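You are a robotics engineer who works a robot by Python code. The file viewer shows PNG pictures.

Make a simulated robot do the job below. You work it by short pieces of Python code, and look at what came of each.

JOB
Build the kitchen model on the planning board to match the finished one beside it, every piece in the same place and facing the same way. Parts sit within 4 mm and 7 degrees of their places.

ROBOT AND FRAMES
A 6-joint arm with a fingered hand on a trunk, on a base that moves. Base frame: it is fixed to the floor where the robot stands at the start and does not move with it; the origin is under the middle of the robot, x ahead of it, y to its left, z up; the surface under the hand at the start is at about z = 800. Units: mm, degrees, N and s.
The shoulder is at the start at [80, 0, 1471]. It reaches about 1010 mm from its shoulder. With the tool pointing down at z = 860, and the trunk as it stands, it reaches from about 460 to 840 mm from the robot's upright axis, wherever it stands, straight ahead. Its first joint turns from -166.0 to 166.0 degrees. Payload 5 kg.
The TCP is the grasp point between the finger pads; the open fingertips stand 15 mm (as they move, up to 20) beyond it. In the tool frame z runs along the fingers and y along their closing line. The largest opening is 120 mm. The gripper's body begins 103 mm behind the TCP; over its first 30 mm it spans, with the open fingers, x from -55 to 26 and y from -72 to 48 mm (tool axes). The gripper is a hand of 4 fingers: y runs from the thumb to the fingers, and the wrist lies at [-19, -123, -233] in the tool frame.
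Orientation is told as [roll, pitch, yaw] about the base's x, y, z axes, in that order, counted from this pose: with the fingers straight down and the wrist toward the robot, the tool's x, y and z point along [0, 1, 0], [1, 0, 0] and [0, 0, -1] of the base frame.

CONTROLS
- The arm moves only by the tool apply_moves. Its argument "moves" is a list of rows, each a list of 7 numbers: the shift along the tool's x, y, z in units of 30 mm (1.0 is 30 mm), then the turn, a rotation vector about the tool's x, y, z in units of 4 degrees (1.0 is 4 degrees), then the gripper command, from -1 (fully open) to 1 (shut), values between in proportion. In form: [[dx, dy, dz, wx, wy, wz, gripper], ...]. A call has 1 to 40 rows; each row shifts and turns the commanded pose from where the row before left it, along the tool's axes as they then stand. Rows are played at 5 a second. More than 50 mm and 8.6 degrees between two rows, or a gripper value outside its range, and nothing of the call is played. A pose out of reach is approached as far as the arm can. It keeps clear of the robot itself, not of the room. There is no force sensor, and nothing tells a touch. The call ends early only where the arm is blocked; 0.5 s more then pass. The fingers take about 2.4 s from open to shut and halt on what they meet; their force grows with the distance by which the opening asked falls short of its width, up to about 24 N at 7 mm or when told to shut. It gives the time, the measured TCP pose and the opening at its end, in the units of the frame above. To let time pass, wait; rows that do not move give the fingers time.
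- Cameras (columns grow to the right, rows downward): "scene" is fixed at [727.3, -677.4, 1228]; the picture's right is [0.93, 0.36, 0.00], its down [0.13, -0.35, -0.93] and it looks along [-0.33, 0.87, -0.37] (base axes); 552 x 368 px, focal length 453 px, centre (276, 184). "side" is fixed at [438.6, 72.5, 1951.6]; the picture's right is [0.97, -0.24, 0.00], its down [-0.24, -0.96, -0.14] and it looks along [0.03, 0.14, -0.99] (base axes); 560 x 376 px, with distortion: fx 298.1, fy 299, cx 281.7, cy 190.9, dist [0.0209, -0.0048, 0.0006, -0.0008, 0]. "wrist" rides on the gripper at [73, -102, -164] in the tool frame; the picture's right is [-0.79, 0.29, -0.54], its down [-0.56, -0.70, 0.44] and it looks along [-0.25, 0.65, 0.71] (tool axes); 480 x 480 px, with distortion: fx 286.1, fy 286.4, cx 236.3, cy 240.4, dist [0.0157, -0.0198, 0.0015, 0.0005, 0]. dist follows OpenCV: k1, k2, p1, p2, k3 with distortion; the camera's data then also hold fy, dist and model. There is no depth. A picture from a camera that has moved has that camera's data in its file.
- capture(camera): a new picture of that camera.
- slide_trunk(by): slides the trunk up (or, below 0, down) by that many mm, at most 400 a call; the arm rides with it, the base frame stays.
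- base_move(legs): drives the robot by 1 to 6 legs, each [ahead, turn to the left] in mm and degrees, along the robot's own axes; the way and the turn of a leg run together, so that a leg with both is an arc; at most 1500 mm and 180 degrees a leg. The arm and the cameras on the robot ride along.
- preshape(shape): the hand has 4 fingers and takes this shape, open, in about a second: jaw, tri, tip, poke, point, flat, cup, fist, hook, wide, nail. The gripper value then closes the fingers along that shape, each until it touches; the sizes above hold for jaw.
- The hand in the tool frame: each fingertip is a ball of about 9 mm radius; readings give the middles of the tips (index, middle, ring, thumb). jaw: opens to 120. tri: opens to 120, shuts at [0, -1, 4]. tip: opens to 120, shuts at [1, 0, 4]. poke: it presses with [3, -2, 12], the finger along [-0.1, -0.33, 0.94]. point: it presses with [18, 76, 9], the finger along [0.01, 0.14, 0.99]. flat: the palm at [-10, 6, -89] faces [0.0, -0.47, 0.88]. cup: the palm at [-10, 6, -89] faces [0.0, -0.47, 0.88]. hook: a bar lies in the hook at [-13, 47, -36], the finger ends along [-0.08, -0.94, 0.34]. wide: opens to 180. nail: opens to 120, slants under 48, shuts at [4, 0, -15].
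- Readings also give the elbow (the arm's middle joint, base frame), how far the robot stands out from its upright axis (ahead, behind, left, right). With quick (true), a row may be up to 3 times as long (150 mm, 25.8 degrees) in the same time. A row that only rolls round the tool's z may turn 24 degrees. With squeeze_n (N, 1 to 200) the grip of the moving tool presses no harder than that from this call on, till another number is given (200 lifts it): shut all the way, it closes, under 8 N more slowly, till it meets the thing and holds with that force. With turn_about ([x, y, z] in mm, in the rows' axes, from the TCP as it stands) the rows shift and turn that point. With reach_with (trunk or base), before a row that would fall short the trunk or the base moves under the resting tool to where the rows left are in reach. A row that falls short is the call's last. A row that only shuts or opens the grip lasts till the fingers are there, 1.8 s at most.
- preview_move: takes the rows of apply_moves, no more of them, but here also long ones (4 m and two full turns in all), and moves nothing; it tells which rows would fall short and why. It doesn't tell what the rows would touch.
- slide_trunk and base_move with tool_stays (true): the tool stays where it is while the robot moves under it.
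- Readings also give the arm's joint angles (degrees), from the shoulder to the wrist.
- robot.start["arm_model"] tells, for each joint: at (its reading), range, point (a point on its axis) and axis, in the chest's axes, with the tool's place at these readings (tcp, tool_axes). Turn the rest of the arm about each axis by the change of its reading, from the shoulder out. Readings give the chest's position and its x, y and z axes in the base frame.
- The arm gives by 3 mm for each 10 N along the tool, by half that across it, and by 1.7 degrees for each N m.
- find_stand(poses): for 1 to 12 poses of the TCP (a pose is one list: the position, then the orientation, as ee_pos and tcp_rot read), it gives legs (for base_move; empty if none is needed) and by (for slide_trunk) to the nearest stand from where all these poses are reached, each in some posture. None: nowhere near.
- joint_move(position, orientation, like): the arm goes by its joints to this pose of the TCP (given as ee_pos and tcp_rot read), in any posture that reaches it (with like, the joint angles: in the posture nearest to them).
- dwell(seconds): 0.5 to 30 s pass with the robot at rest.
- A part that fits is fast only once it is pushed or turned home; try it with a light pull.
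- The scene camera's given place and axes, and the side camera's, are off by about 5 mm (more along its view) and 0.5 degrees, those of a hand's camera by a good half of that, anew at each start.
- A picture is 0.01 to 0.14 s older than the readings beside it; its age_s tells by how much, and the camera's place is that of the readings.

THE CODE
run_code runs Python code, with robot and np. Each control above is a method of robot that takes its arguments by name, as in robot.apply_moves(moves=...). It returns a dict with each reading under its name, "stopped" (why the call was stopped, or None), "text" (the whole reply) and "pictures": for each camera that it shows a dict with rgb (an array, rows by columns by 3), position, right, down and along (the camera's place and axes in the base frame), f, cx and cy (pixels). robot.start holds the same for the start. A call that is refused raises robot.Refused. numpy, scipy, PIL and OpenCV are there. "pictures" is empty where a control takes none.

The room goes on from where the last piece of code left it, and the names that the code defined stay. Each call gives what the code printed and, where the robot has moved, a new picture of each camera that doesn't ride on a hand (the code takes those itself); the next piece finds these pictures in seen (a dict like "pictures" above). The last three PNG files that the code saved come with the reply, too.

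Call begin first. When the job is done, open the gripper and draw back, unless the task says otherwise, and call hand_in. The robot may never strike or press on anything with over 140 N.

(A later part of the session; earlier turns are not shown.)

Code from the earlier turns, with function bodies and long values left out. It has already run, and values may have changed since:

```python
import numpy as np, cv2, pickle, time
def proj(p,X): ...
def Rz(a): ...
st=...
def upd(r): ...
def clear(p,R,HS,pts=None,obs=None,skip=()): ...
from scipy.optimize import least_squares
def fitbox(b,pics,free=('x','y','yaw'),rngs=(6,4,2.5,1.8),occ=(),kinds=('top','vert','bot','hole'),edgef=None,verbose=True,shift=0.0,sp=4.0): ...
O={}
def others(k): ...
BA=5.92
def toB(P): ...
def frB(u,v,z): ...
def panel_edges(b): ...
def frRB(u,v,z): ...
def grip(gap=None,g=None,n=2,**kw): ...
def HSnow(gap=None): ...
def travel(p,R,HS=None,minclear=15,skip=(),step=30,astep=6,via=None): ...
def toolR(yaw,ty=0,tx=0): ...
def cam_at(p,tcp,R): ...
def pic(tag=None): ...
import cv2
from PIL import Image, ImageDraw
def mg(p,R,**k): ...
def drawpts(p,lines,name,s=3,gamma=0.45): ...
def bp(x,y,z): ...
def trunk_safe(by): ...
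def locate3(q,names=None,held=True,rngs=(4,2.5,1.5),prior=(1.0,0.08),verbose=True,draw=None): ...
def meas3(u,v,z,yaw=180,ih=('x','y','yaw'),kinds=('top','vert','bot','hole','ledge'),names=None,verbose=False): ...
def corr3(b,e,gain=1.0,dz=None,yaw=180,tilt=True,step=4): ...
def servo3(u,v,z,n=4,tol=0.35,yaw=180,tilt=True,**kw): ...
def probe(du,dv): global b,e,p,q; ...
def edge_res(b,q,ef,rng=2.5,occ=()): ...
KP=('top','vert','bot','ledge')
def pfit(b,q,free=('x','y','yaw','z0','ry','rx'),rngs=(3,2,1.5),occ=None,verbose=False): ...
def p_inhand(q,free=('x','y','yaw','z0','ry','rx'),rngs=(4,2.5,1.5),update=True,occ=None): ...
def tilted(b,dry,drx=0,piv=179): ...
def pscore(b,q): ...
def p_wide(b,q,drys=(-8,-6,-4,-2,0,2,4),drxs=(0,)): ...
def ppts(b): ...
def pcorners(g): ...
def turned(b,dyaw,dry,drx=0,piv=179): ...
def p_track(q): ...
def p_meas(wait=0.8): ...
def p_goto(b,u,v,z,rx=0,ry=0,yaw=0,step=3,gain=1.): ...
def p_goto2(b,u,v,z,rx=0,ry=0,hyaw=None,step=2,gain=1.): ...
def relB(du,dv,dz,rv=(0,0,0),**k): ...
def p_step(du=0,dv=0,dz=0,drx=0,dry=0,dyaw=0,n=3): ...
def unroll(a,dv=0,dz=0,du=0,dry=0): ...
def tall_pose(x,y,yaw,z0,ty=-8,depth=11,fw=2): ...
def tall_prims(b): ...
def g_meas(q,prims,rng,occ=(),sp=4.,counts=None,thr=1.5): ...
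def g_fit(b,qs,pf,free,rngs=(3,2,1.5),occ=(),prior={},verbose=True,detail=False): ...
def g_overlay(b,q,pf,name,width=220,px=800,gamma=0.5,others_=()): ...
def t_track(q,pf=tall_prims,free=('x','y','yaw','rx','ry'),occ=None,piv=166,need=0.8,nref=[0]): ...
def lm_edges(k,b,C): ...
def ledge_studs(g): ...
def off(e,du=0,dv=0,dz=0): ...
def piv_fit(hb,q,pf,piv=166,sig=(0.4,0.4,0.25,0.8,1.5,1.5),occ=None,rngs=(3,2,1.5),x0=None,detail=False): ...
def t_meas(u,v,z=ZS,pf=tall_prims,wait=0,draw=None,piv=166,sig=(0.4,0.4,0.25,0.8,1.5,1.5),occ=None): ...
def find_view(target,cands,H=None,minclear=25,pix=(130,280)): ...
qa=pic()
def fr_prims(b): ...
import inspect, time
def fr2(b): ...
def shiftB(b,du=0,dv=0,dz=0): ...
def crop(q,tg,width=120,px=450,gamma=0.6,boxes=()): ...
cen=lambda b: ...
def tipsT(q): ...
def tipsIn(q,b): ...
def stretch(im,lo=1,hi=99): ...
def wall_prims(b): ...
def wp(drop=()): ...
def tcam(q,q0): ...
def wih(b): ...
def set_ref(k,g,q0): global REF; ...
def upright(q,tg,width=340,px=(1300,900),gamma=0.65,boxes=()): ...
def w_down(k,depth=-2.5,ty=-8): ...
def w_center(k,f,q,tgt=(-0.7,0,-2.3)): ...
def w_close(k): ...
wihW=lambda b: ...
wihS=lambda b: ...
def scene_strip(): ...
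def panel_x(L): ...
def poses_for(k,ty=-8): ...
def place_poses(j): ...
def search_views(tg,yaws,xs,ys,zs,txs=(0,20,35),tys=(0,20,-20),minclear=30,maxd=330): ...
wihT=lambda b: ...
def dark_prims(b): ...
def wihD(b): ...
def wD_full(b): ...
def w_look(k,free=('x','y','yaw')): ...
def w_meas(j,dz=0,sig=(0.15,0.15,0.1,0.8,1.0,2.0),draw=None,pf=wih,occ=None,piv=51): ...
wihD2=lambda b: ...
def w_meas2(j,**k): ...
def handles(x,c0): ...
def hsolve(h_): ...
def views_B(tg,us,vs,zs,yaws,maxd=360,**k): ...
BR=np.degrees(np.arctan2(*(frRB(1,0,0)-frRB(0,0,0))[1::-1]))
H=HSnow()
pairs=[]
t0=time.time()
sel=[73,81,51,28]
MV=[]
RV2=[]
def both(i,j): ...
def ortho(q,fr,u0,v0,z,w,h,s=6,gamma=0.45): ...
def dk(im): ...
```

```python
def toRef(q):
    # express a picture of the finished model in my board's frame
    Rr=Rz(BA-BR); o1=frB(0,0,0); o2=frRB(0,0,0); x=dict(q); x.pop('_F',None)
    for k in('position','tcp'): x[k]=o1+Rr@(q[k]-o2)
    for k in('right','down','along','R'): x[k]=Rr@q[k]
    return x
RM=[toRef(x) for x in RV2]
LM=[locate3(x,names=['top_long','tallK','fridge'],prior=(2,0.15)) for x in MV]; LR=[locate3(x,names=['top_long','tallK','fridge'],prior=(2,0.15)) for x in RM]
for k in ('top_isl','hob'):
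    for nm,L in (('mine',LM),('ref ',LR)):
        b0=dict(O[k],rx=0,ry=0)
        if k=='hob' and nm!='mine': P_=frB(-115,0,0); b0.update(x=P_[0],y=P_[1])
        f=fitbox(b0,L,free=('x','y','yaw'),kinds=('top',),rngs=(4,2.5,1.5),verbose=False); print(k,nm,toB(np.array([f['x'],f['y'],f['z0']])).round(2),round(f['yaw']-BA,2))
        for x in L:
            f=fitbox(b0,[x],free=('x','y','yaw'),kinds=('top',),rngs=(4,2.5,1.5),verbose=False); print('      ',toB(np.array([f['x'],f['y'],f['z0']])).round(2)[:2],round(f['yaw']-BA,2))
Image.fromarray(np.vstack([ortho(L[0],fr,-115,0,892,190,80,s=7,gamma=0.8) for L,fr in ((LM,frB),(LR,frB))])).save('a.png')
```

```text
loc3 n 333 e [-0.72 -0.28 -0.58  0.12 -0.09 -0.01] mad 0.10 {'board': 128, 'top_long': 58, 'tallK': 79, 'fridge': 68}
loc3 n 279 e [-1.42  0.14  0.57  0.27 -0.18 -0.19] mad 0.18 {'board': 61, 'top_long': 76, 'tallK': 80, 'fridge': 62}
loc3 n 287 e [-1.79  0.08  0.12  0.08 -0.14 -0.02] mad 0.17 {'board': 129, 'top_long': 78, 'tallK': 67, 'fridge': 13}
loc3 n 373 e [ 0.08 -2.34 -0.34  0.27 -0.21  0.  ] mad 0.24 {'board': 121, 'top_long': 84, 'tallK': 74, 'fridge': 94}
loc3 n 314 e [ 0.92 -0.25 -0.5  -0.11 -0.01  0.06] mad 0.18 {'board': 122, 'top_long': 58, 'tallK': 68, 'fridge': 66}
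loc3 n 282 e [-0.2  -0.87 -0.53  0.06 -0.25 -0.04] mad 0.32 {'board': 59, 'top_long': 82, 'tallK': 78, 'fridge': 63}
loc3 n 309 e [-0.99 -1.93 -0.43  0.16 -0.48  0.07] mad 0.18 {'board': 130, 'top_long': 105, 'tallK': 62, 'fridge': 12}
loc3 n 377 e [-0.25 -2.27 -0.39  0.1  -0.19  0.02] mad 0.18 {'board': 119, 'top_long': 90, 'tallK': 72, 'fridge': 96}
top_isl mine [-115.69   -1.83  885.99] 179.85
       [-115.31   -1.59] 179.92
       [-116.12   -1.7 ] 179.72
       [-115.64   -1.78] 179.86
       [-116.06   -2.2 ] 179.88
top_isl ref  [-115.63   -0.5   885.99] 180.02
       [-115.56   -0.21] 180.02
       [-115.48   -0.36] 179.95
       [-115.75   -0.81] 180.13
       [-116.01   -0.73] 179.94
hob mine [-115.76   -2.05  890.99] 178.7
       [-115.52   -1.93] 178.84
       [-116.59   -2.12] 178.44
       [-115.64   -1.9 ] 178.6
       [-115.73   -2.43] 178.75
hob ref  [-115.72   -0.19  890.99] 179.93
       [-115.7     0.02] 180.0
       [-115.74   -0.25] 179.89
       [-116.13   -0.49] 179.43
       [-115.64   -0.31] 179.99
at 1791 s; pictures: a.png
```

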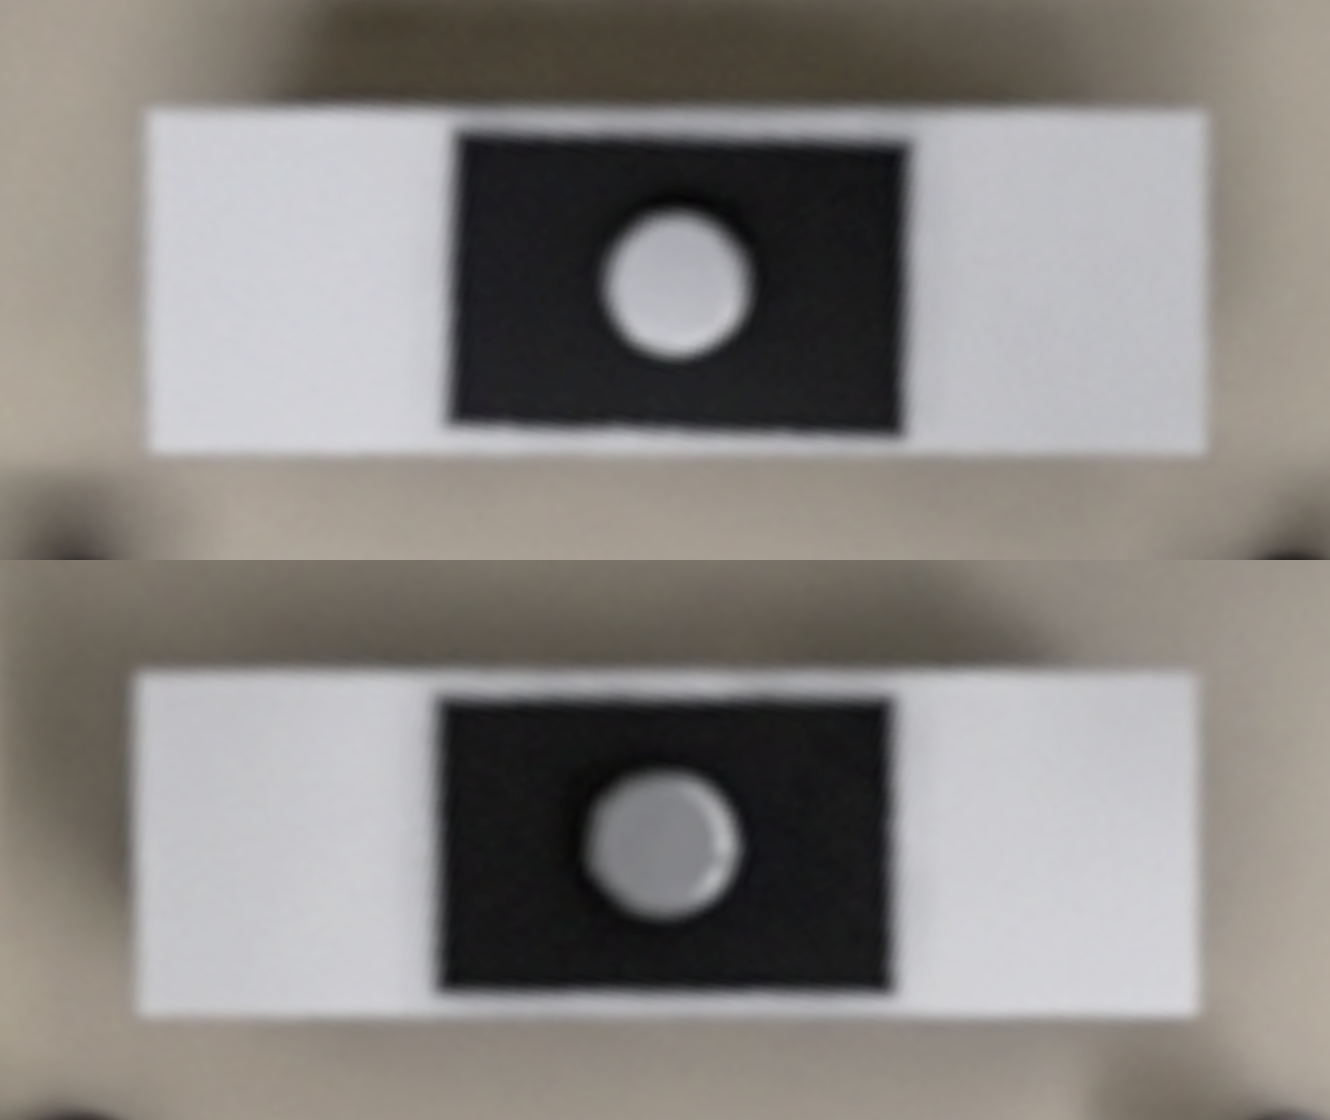

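```python
LM=[locate3(x,names=[],prior=(2,0.15),verbose=False) for x in MV]; LR=[locate3(x,names=[],prior=(2,0.15),verbose=False) for x in RM]
for k in O:
    if k in('refback','stoolA','stoolB'): continue
    r=[]
    for L in (LM,LR):
        b0=dict(O[k]); b0.setdefault('rx',0); b0.setdefault('ry',0)
        kw=dict(edgef=panel_edges,kinds=KP) if k=='panel' else {}
        try:
            f=fitbox(b0,L,free=('x','y','z0','yaw'),occ=others(k),rngs=(3,2,1.5),verbose=False,**kw); r.append(np.r_[toB(np.array([f['x'],f['y'],f['z0']])),f['yaw']])
        except Exception as ex: r.append(np.full(4,np.nan))
    d=r[0]-r[1]; print('%-9s'%k,d.round(1),'|%.1f|'%np.linalg.norm(d[:3]))
def redc(x,P):
    uv=np.ravel(proj(x,P)); im=x['rgb'].astype(float); m=((im[...,0]>1.5*im[...,1])&(im[...,0]>60)); Y,X=np.mgrid[:480,:480]; m&=np.hypot(X-uv[0],Y-uv[1])<26
    if m.sum()<60 or not(22<uv[0]<458 and 22<uv[1]<458): return None
    return np.array([X[m].mean(),Y[m].mean()])
for k in('stoolA','stoolB'):
    P0=np.array([O[k]['x'],O[k]['y'],O[k]['z0']+O[k]['h']-2]); r=[]
    for L in (LM,LR):
        ob=[(x,redc(x,P0)) for x in L]; ob=[o for o in ob if o[1] is not None]
        s=least_squares(lambda P:np.concatenate([np.ravel(proj(x,P))-uv for x,uv in ob]),P0); r.append(toB(s.x))
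    print(k,len(ob),(r[0]-r[1]).round(1),r[0].round(1))
```

```text
blue      [-0.3 -0.8  0.6 -2.5] |1.0|
white     [-0.1 -0.6  1.6  0.3] |1.7|
dark      [-0.  -0.1  1.1  1.3] |1.1|
orange    [-1.  -0.5  2.9 -1.7] |3.1|
green     [ 0.1  0.5 -0.4 -0.4] |0.7|
dish      [-0.1  0.   0.4 -1.2] |0.5|
top_isl   [ 0.4 -1.  -0.2 -0.1] |1.1|
hob       [ 0.3 -1.5 -0.1 -1.2] |1.6|
oven      [ 0.2  1.  -0.7  0.8] |1.2|
top_long  [-0.1  1.2 -1.7 -0.1] |2.1|
sink      [-1.2  1.3  0.4 -0.1] |1.8|
panel     [-1.1 -0.3  0.2  0.1] |1.2|
tallK     [-0.2 -0.3  0.1  0.1] |0.4|
fridge    [ 0.1  1.  -0.5 -0.2] |1.1|
w_orange  [-1.5  0.6 -0.3 -0.9] |1.6|
w_white   [-1.6  0.6 -0.   0.4] |1.8|
w_green   [-1.7  0.9  0.2 -0. ] |1.9|
w_dark    [-1.2  0.9  0.3  1.3] |1.5|
stoolA 1 [ 0.8 -0.2 -2.6] [-176.5  104.9  864.6]
stoolB 4 [ 0.7 -0.4  0.1] [-175.5 -106.3  864.8]
at 1791 s; pictures: none, as the robot has not moved
```

```python
def front(q,u,v0,z0,w,h,s=5,gamma=0.65):
    V,Z=np.meshgrid(v0-(np.arange(int(w*s))-w*s/2)/s,z0-(np.arange(int(h*s))-h*s/2)/s); o=frB(u,0,0); ev=frB(u,1,0)-o
    P=o+V[...,None]*ev+Z[...,None]*np.array([0,0,1.]); uv=proj(q,P.reshape(-1,3)).reshape(*V.shape,2).astype(np.float32)
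    im=(255*(cv2.remap(q['rgb'],uv[...,0],uv[...,1],cv2.INTER_CUBIC)/255.)**gamma).astype(np.uint8)
    for z in (815,886): r=int(h*s/2-(z-z0)*s); im[r,::6]=(255,0,255)
    return im
Image.fromarray(np.vstack([front(L[i],-24,0,858,330,100) for i in (1,3) for L in (LM,LR)])).save('a.png')
Image.fromarray(np.vstack([np.hstack([ortho(L[0],frB,-176,v,z,70,70,s=6,gamma=0.7) for v,z in((105,866),(105,818),(-106,866),(-106,818))]) for L in (LM,LR)])).save('b.png')
```

```text
at 1791 s; pictures: a.png, b.png
```

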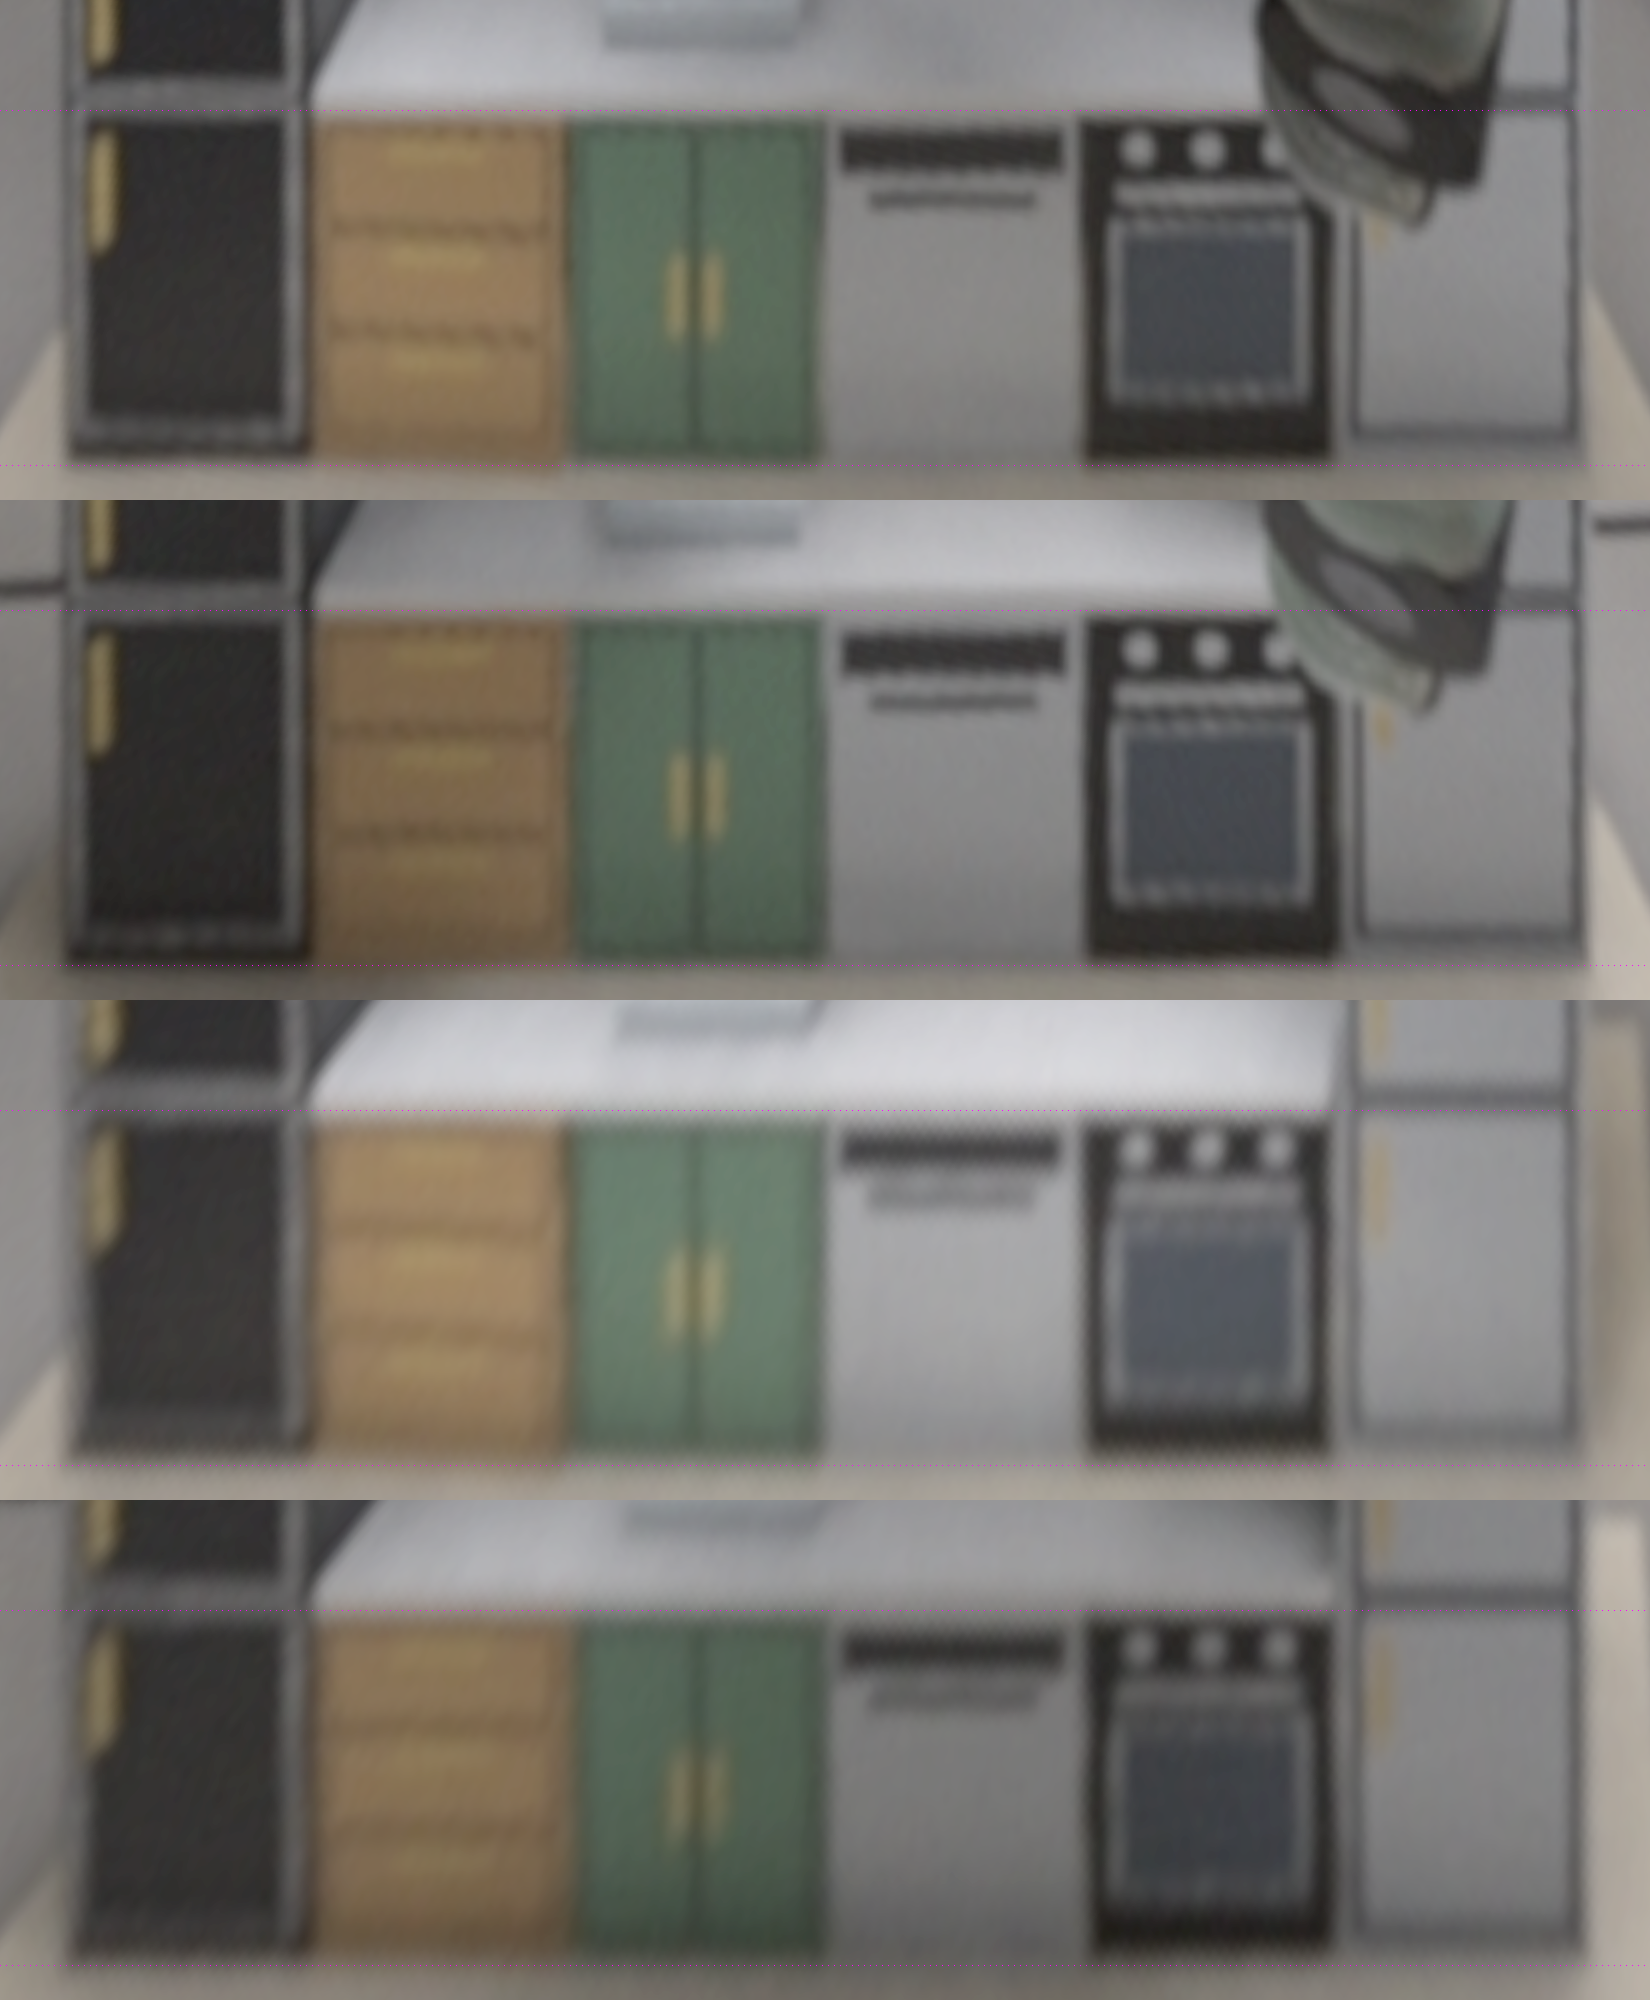

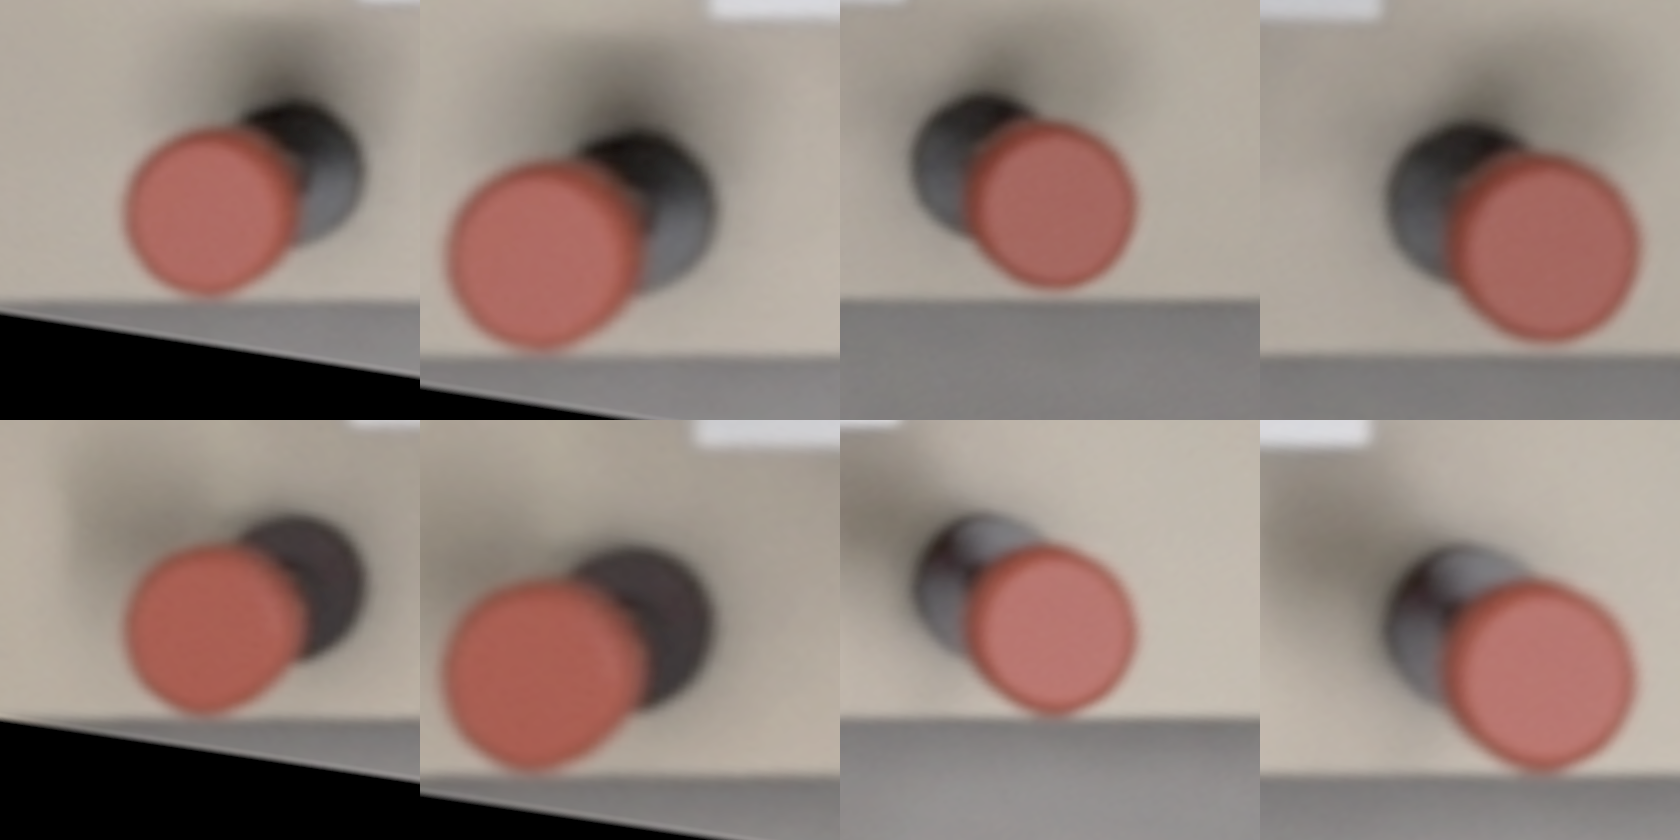

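```python
P_,R_=np.array([290,-60,1170.]),toolR(-20,0,0); print(mg(P_,R_))
travel(P_,R_,minclear=30); grip(g=-1,n=6); upd(robot.dwell(seconds=3)); print(clear(st.cp,st.cR,HSnow()),panel_x(scene_strip()))
im=robot.capture(camera='side')['pictures']['side']['rgb']; Image.fromarray(cv2.resize((255*(im[30:376,150:440]/255.)**0.8).astype(np.uint8),None,fx=3.2,fy=3.2,interpolation=cv2.INTER_CUBIC)).save('a.png')
```

```text
8.268091212873287
(np.float64(178.3873969578106), 'rfr') [316.97 317.54   0.48]
at 1803 s; pictures: scene, side, a.png
```

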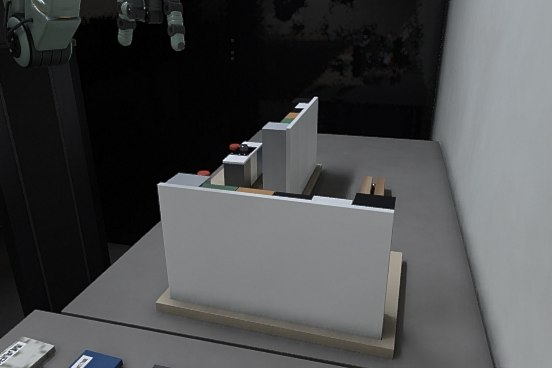

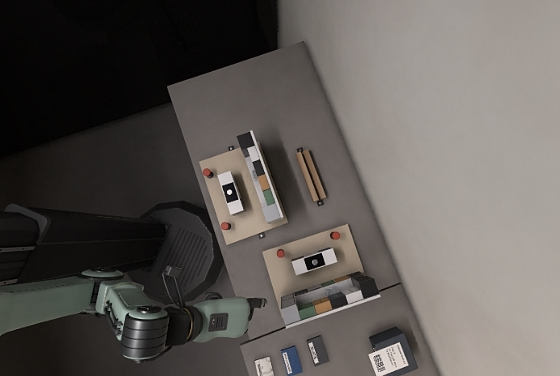

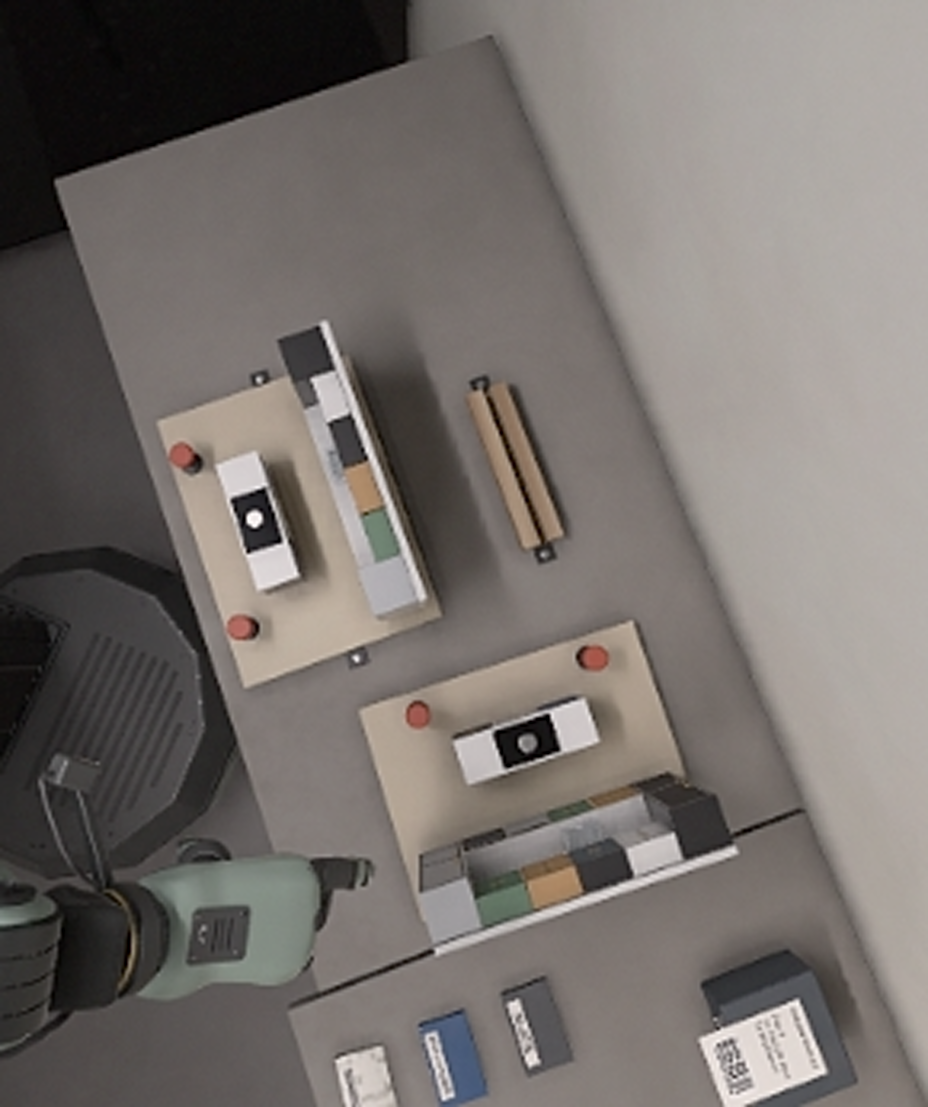

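Request:
hand_in()

```text
Handed in.
```

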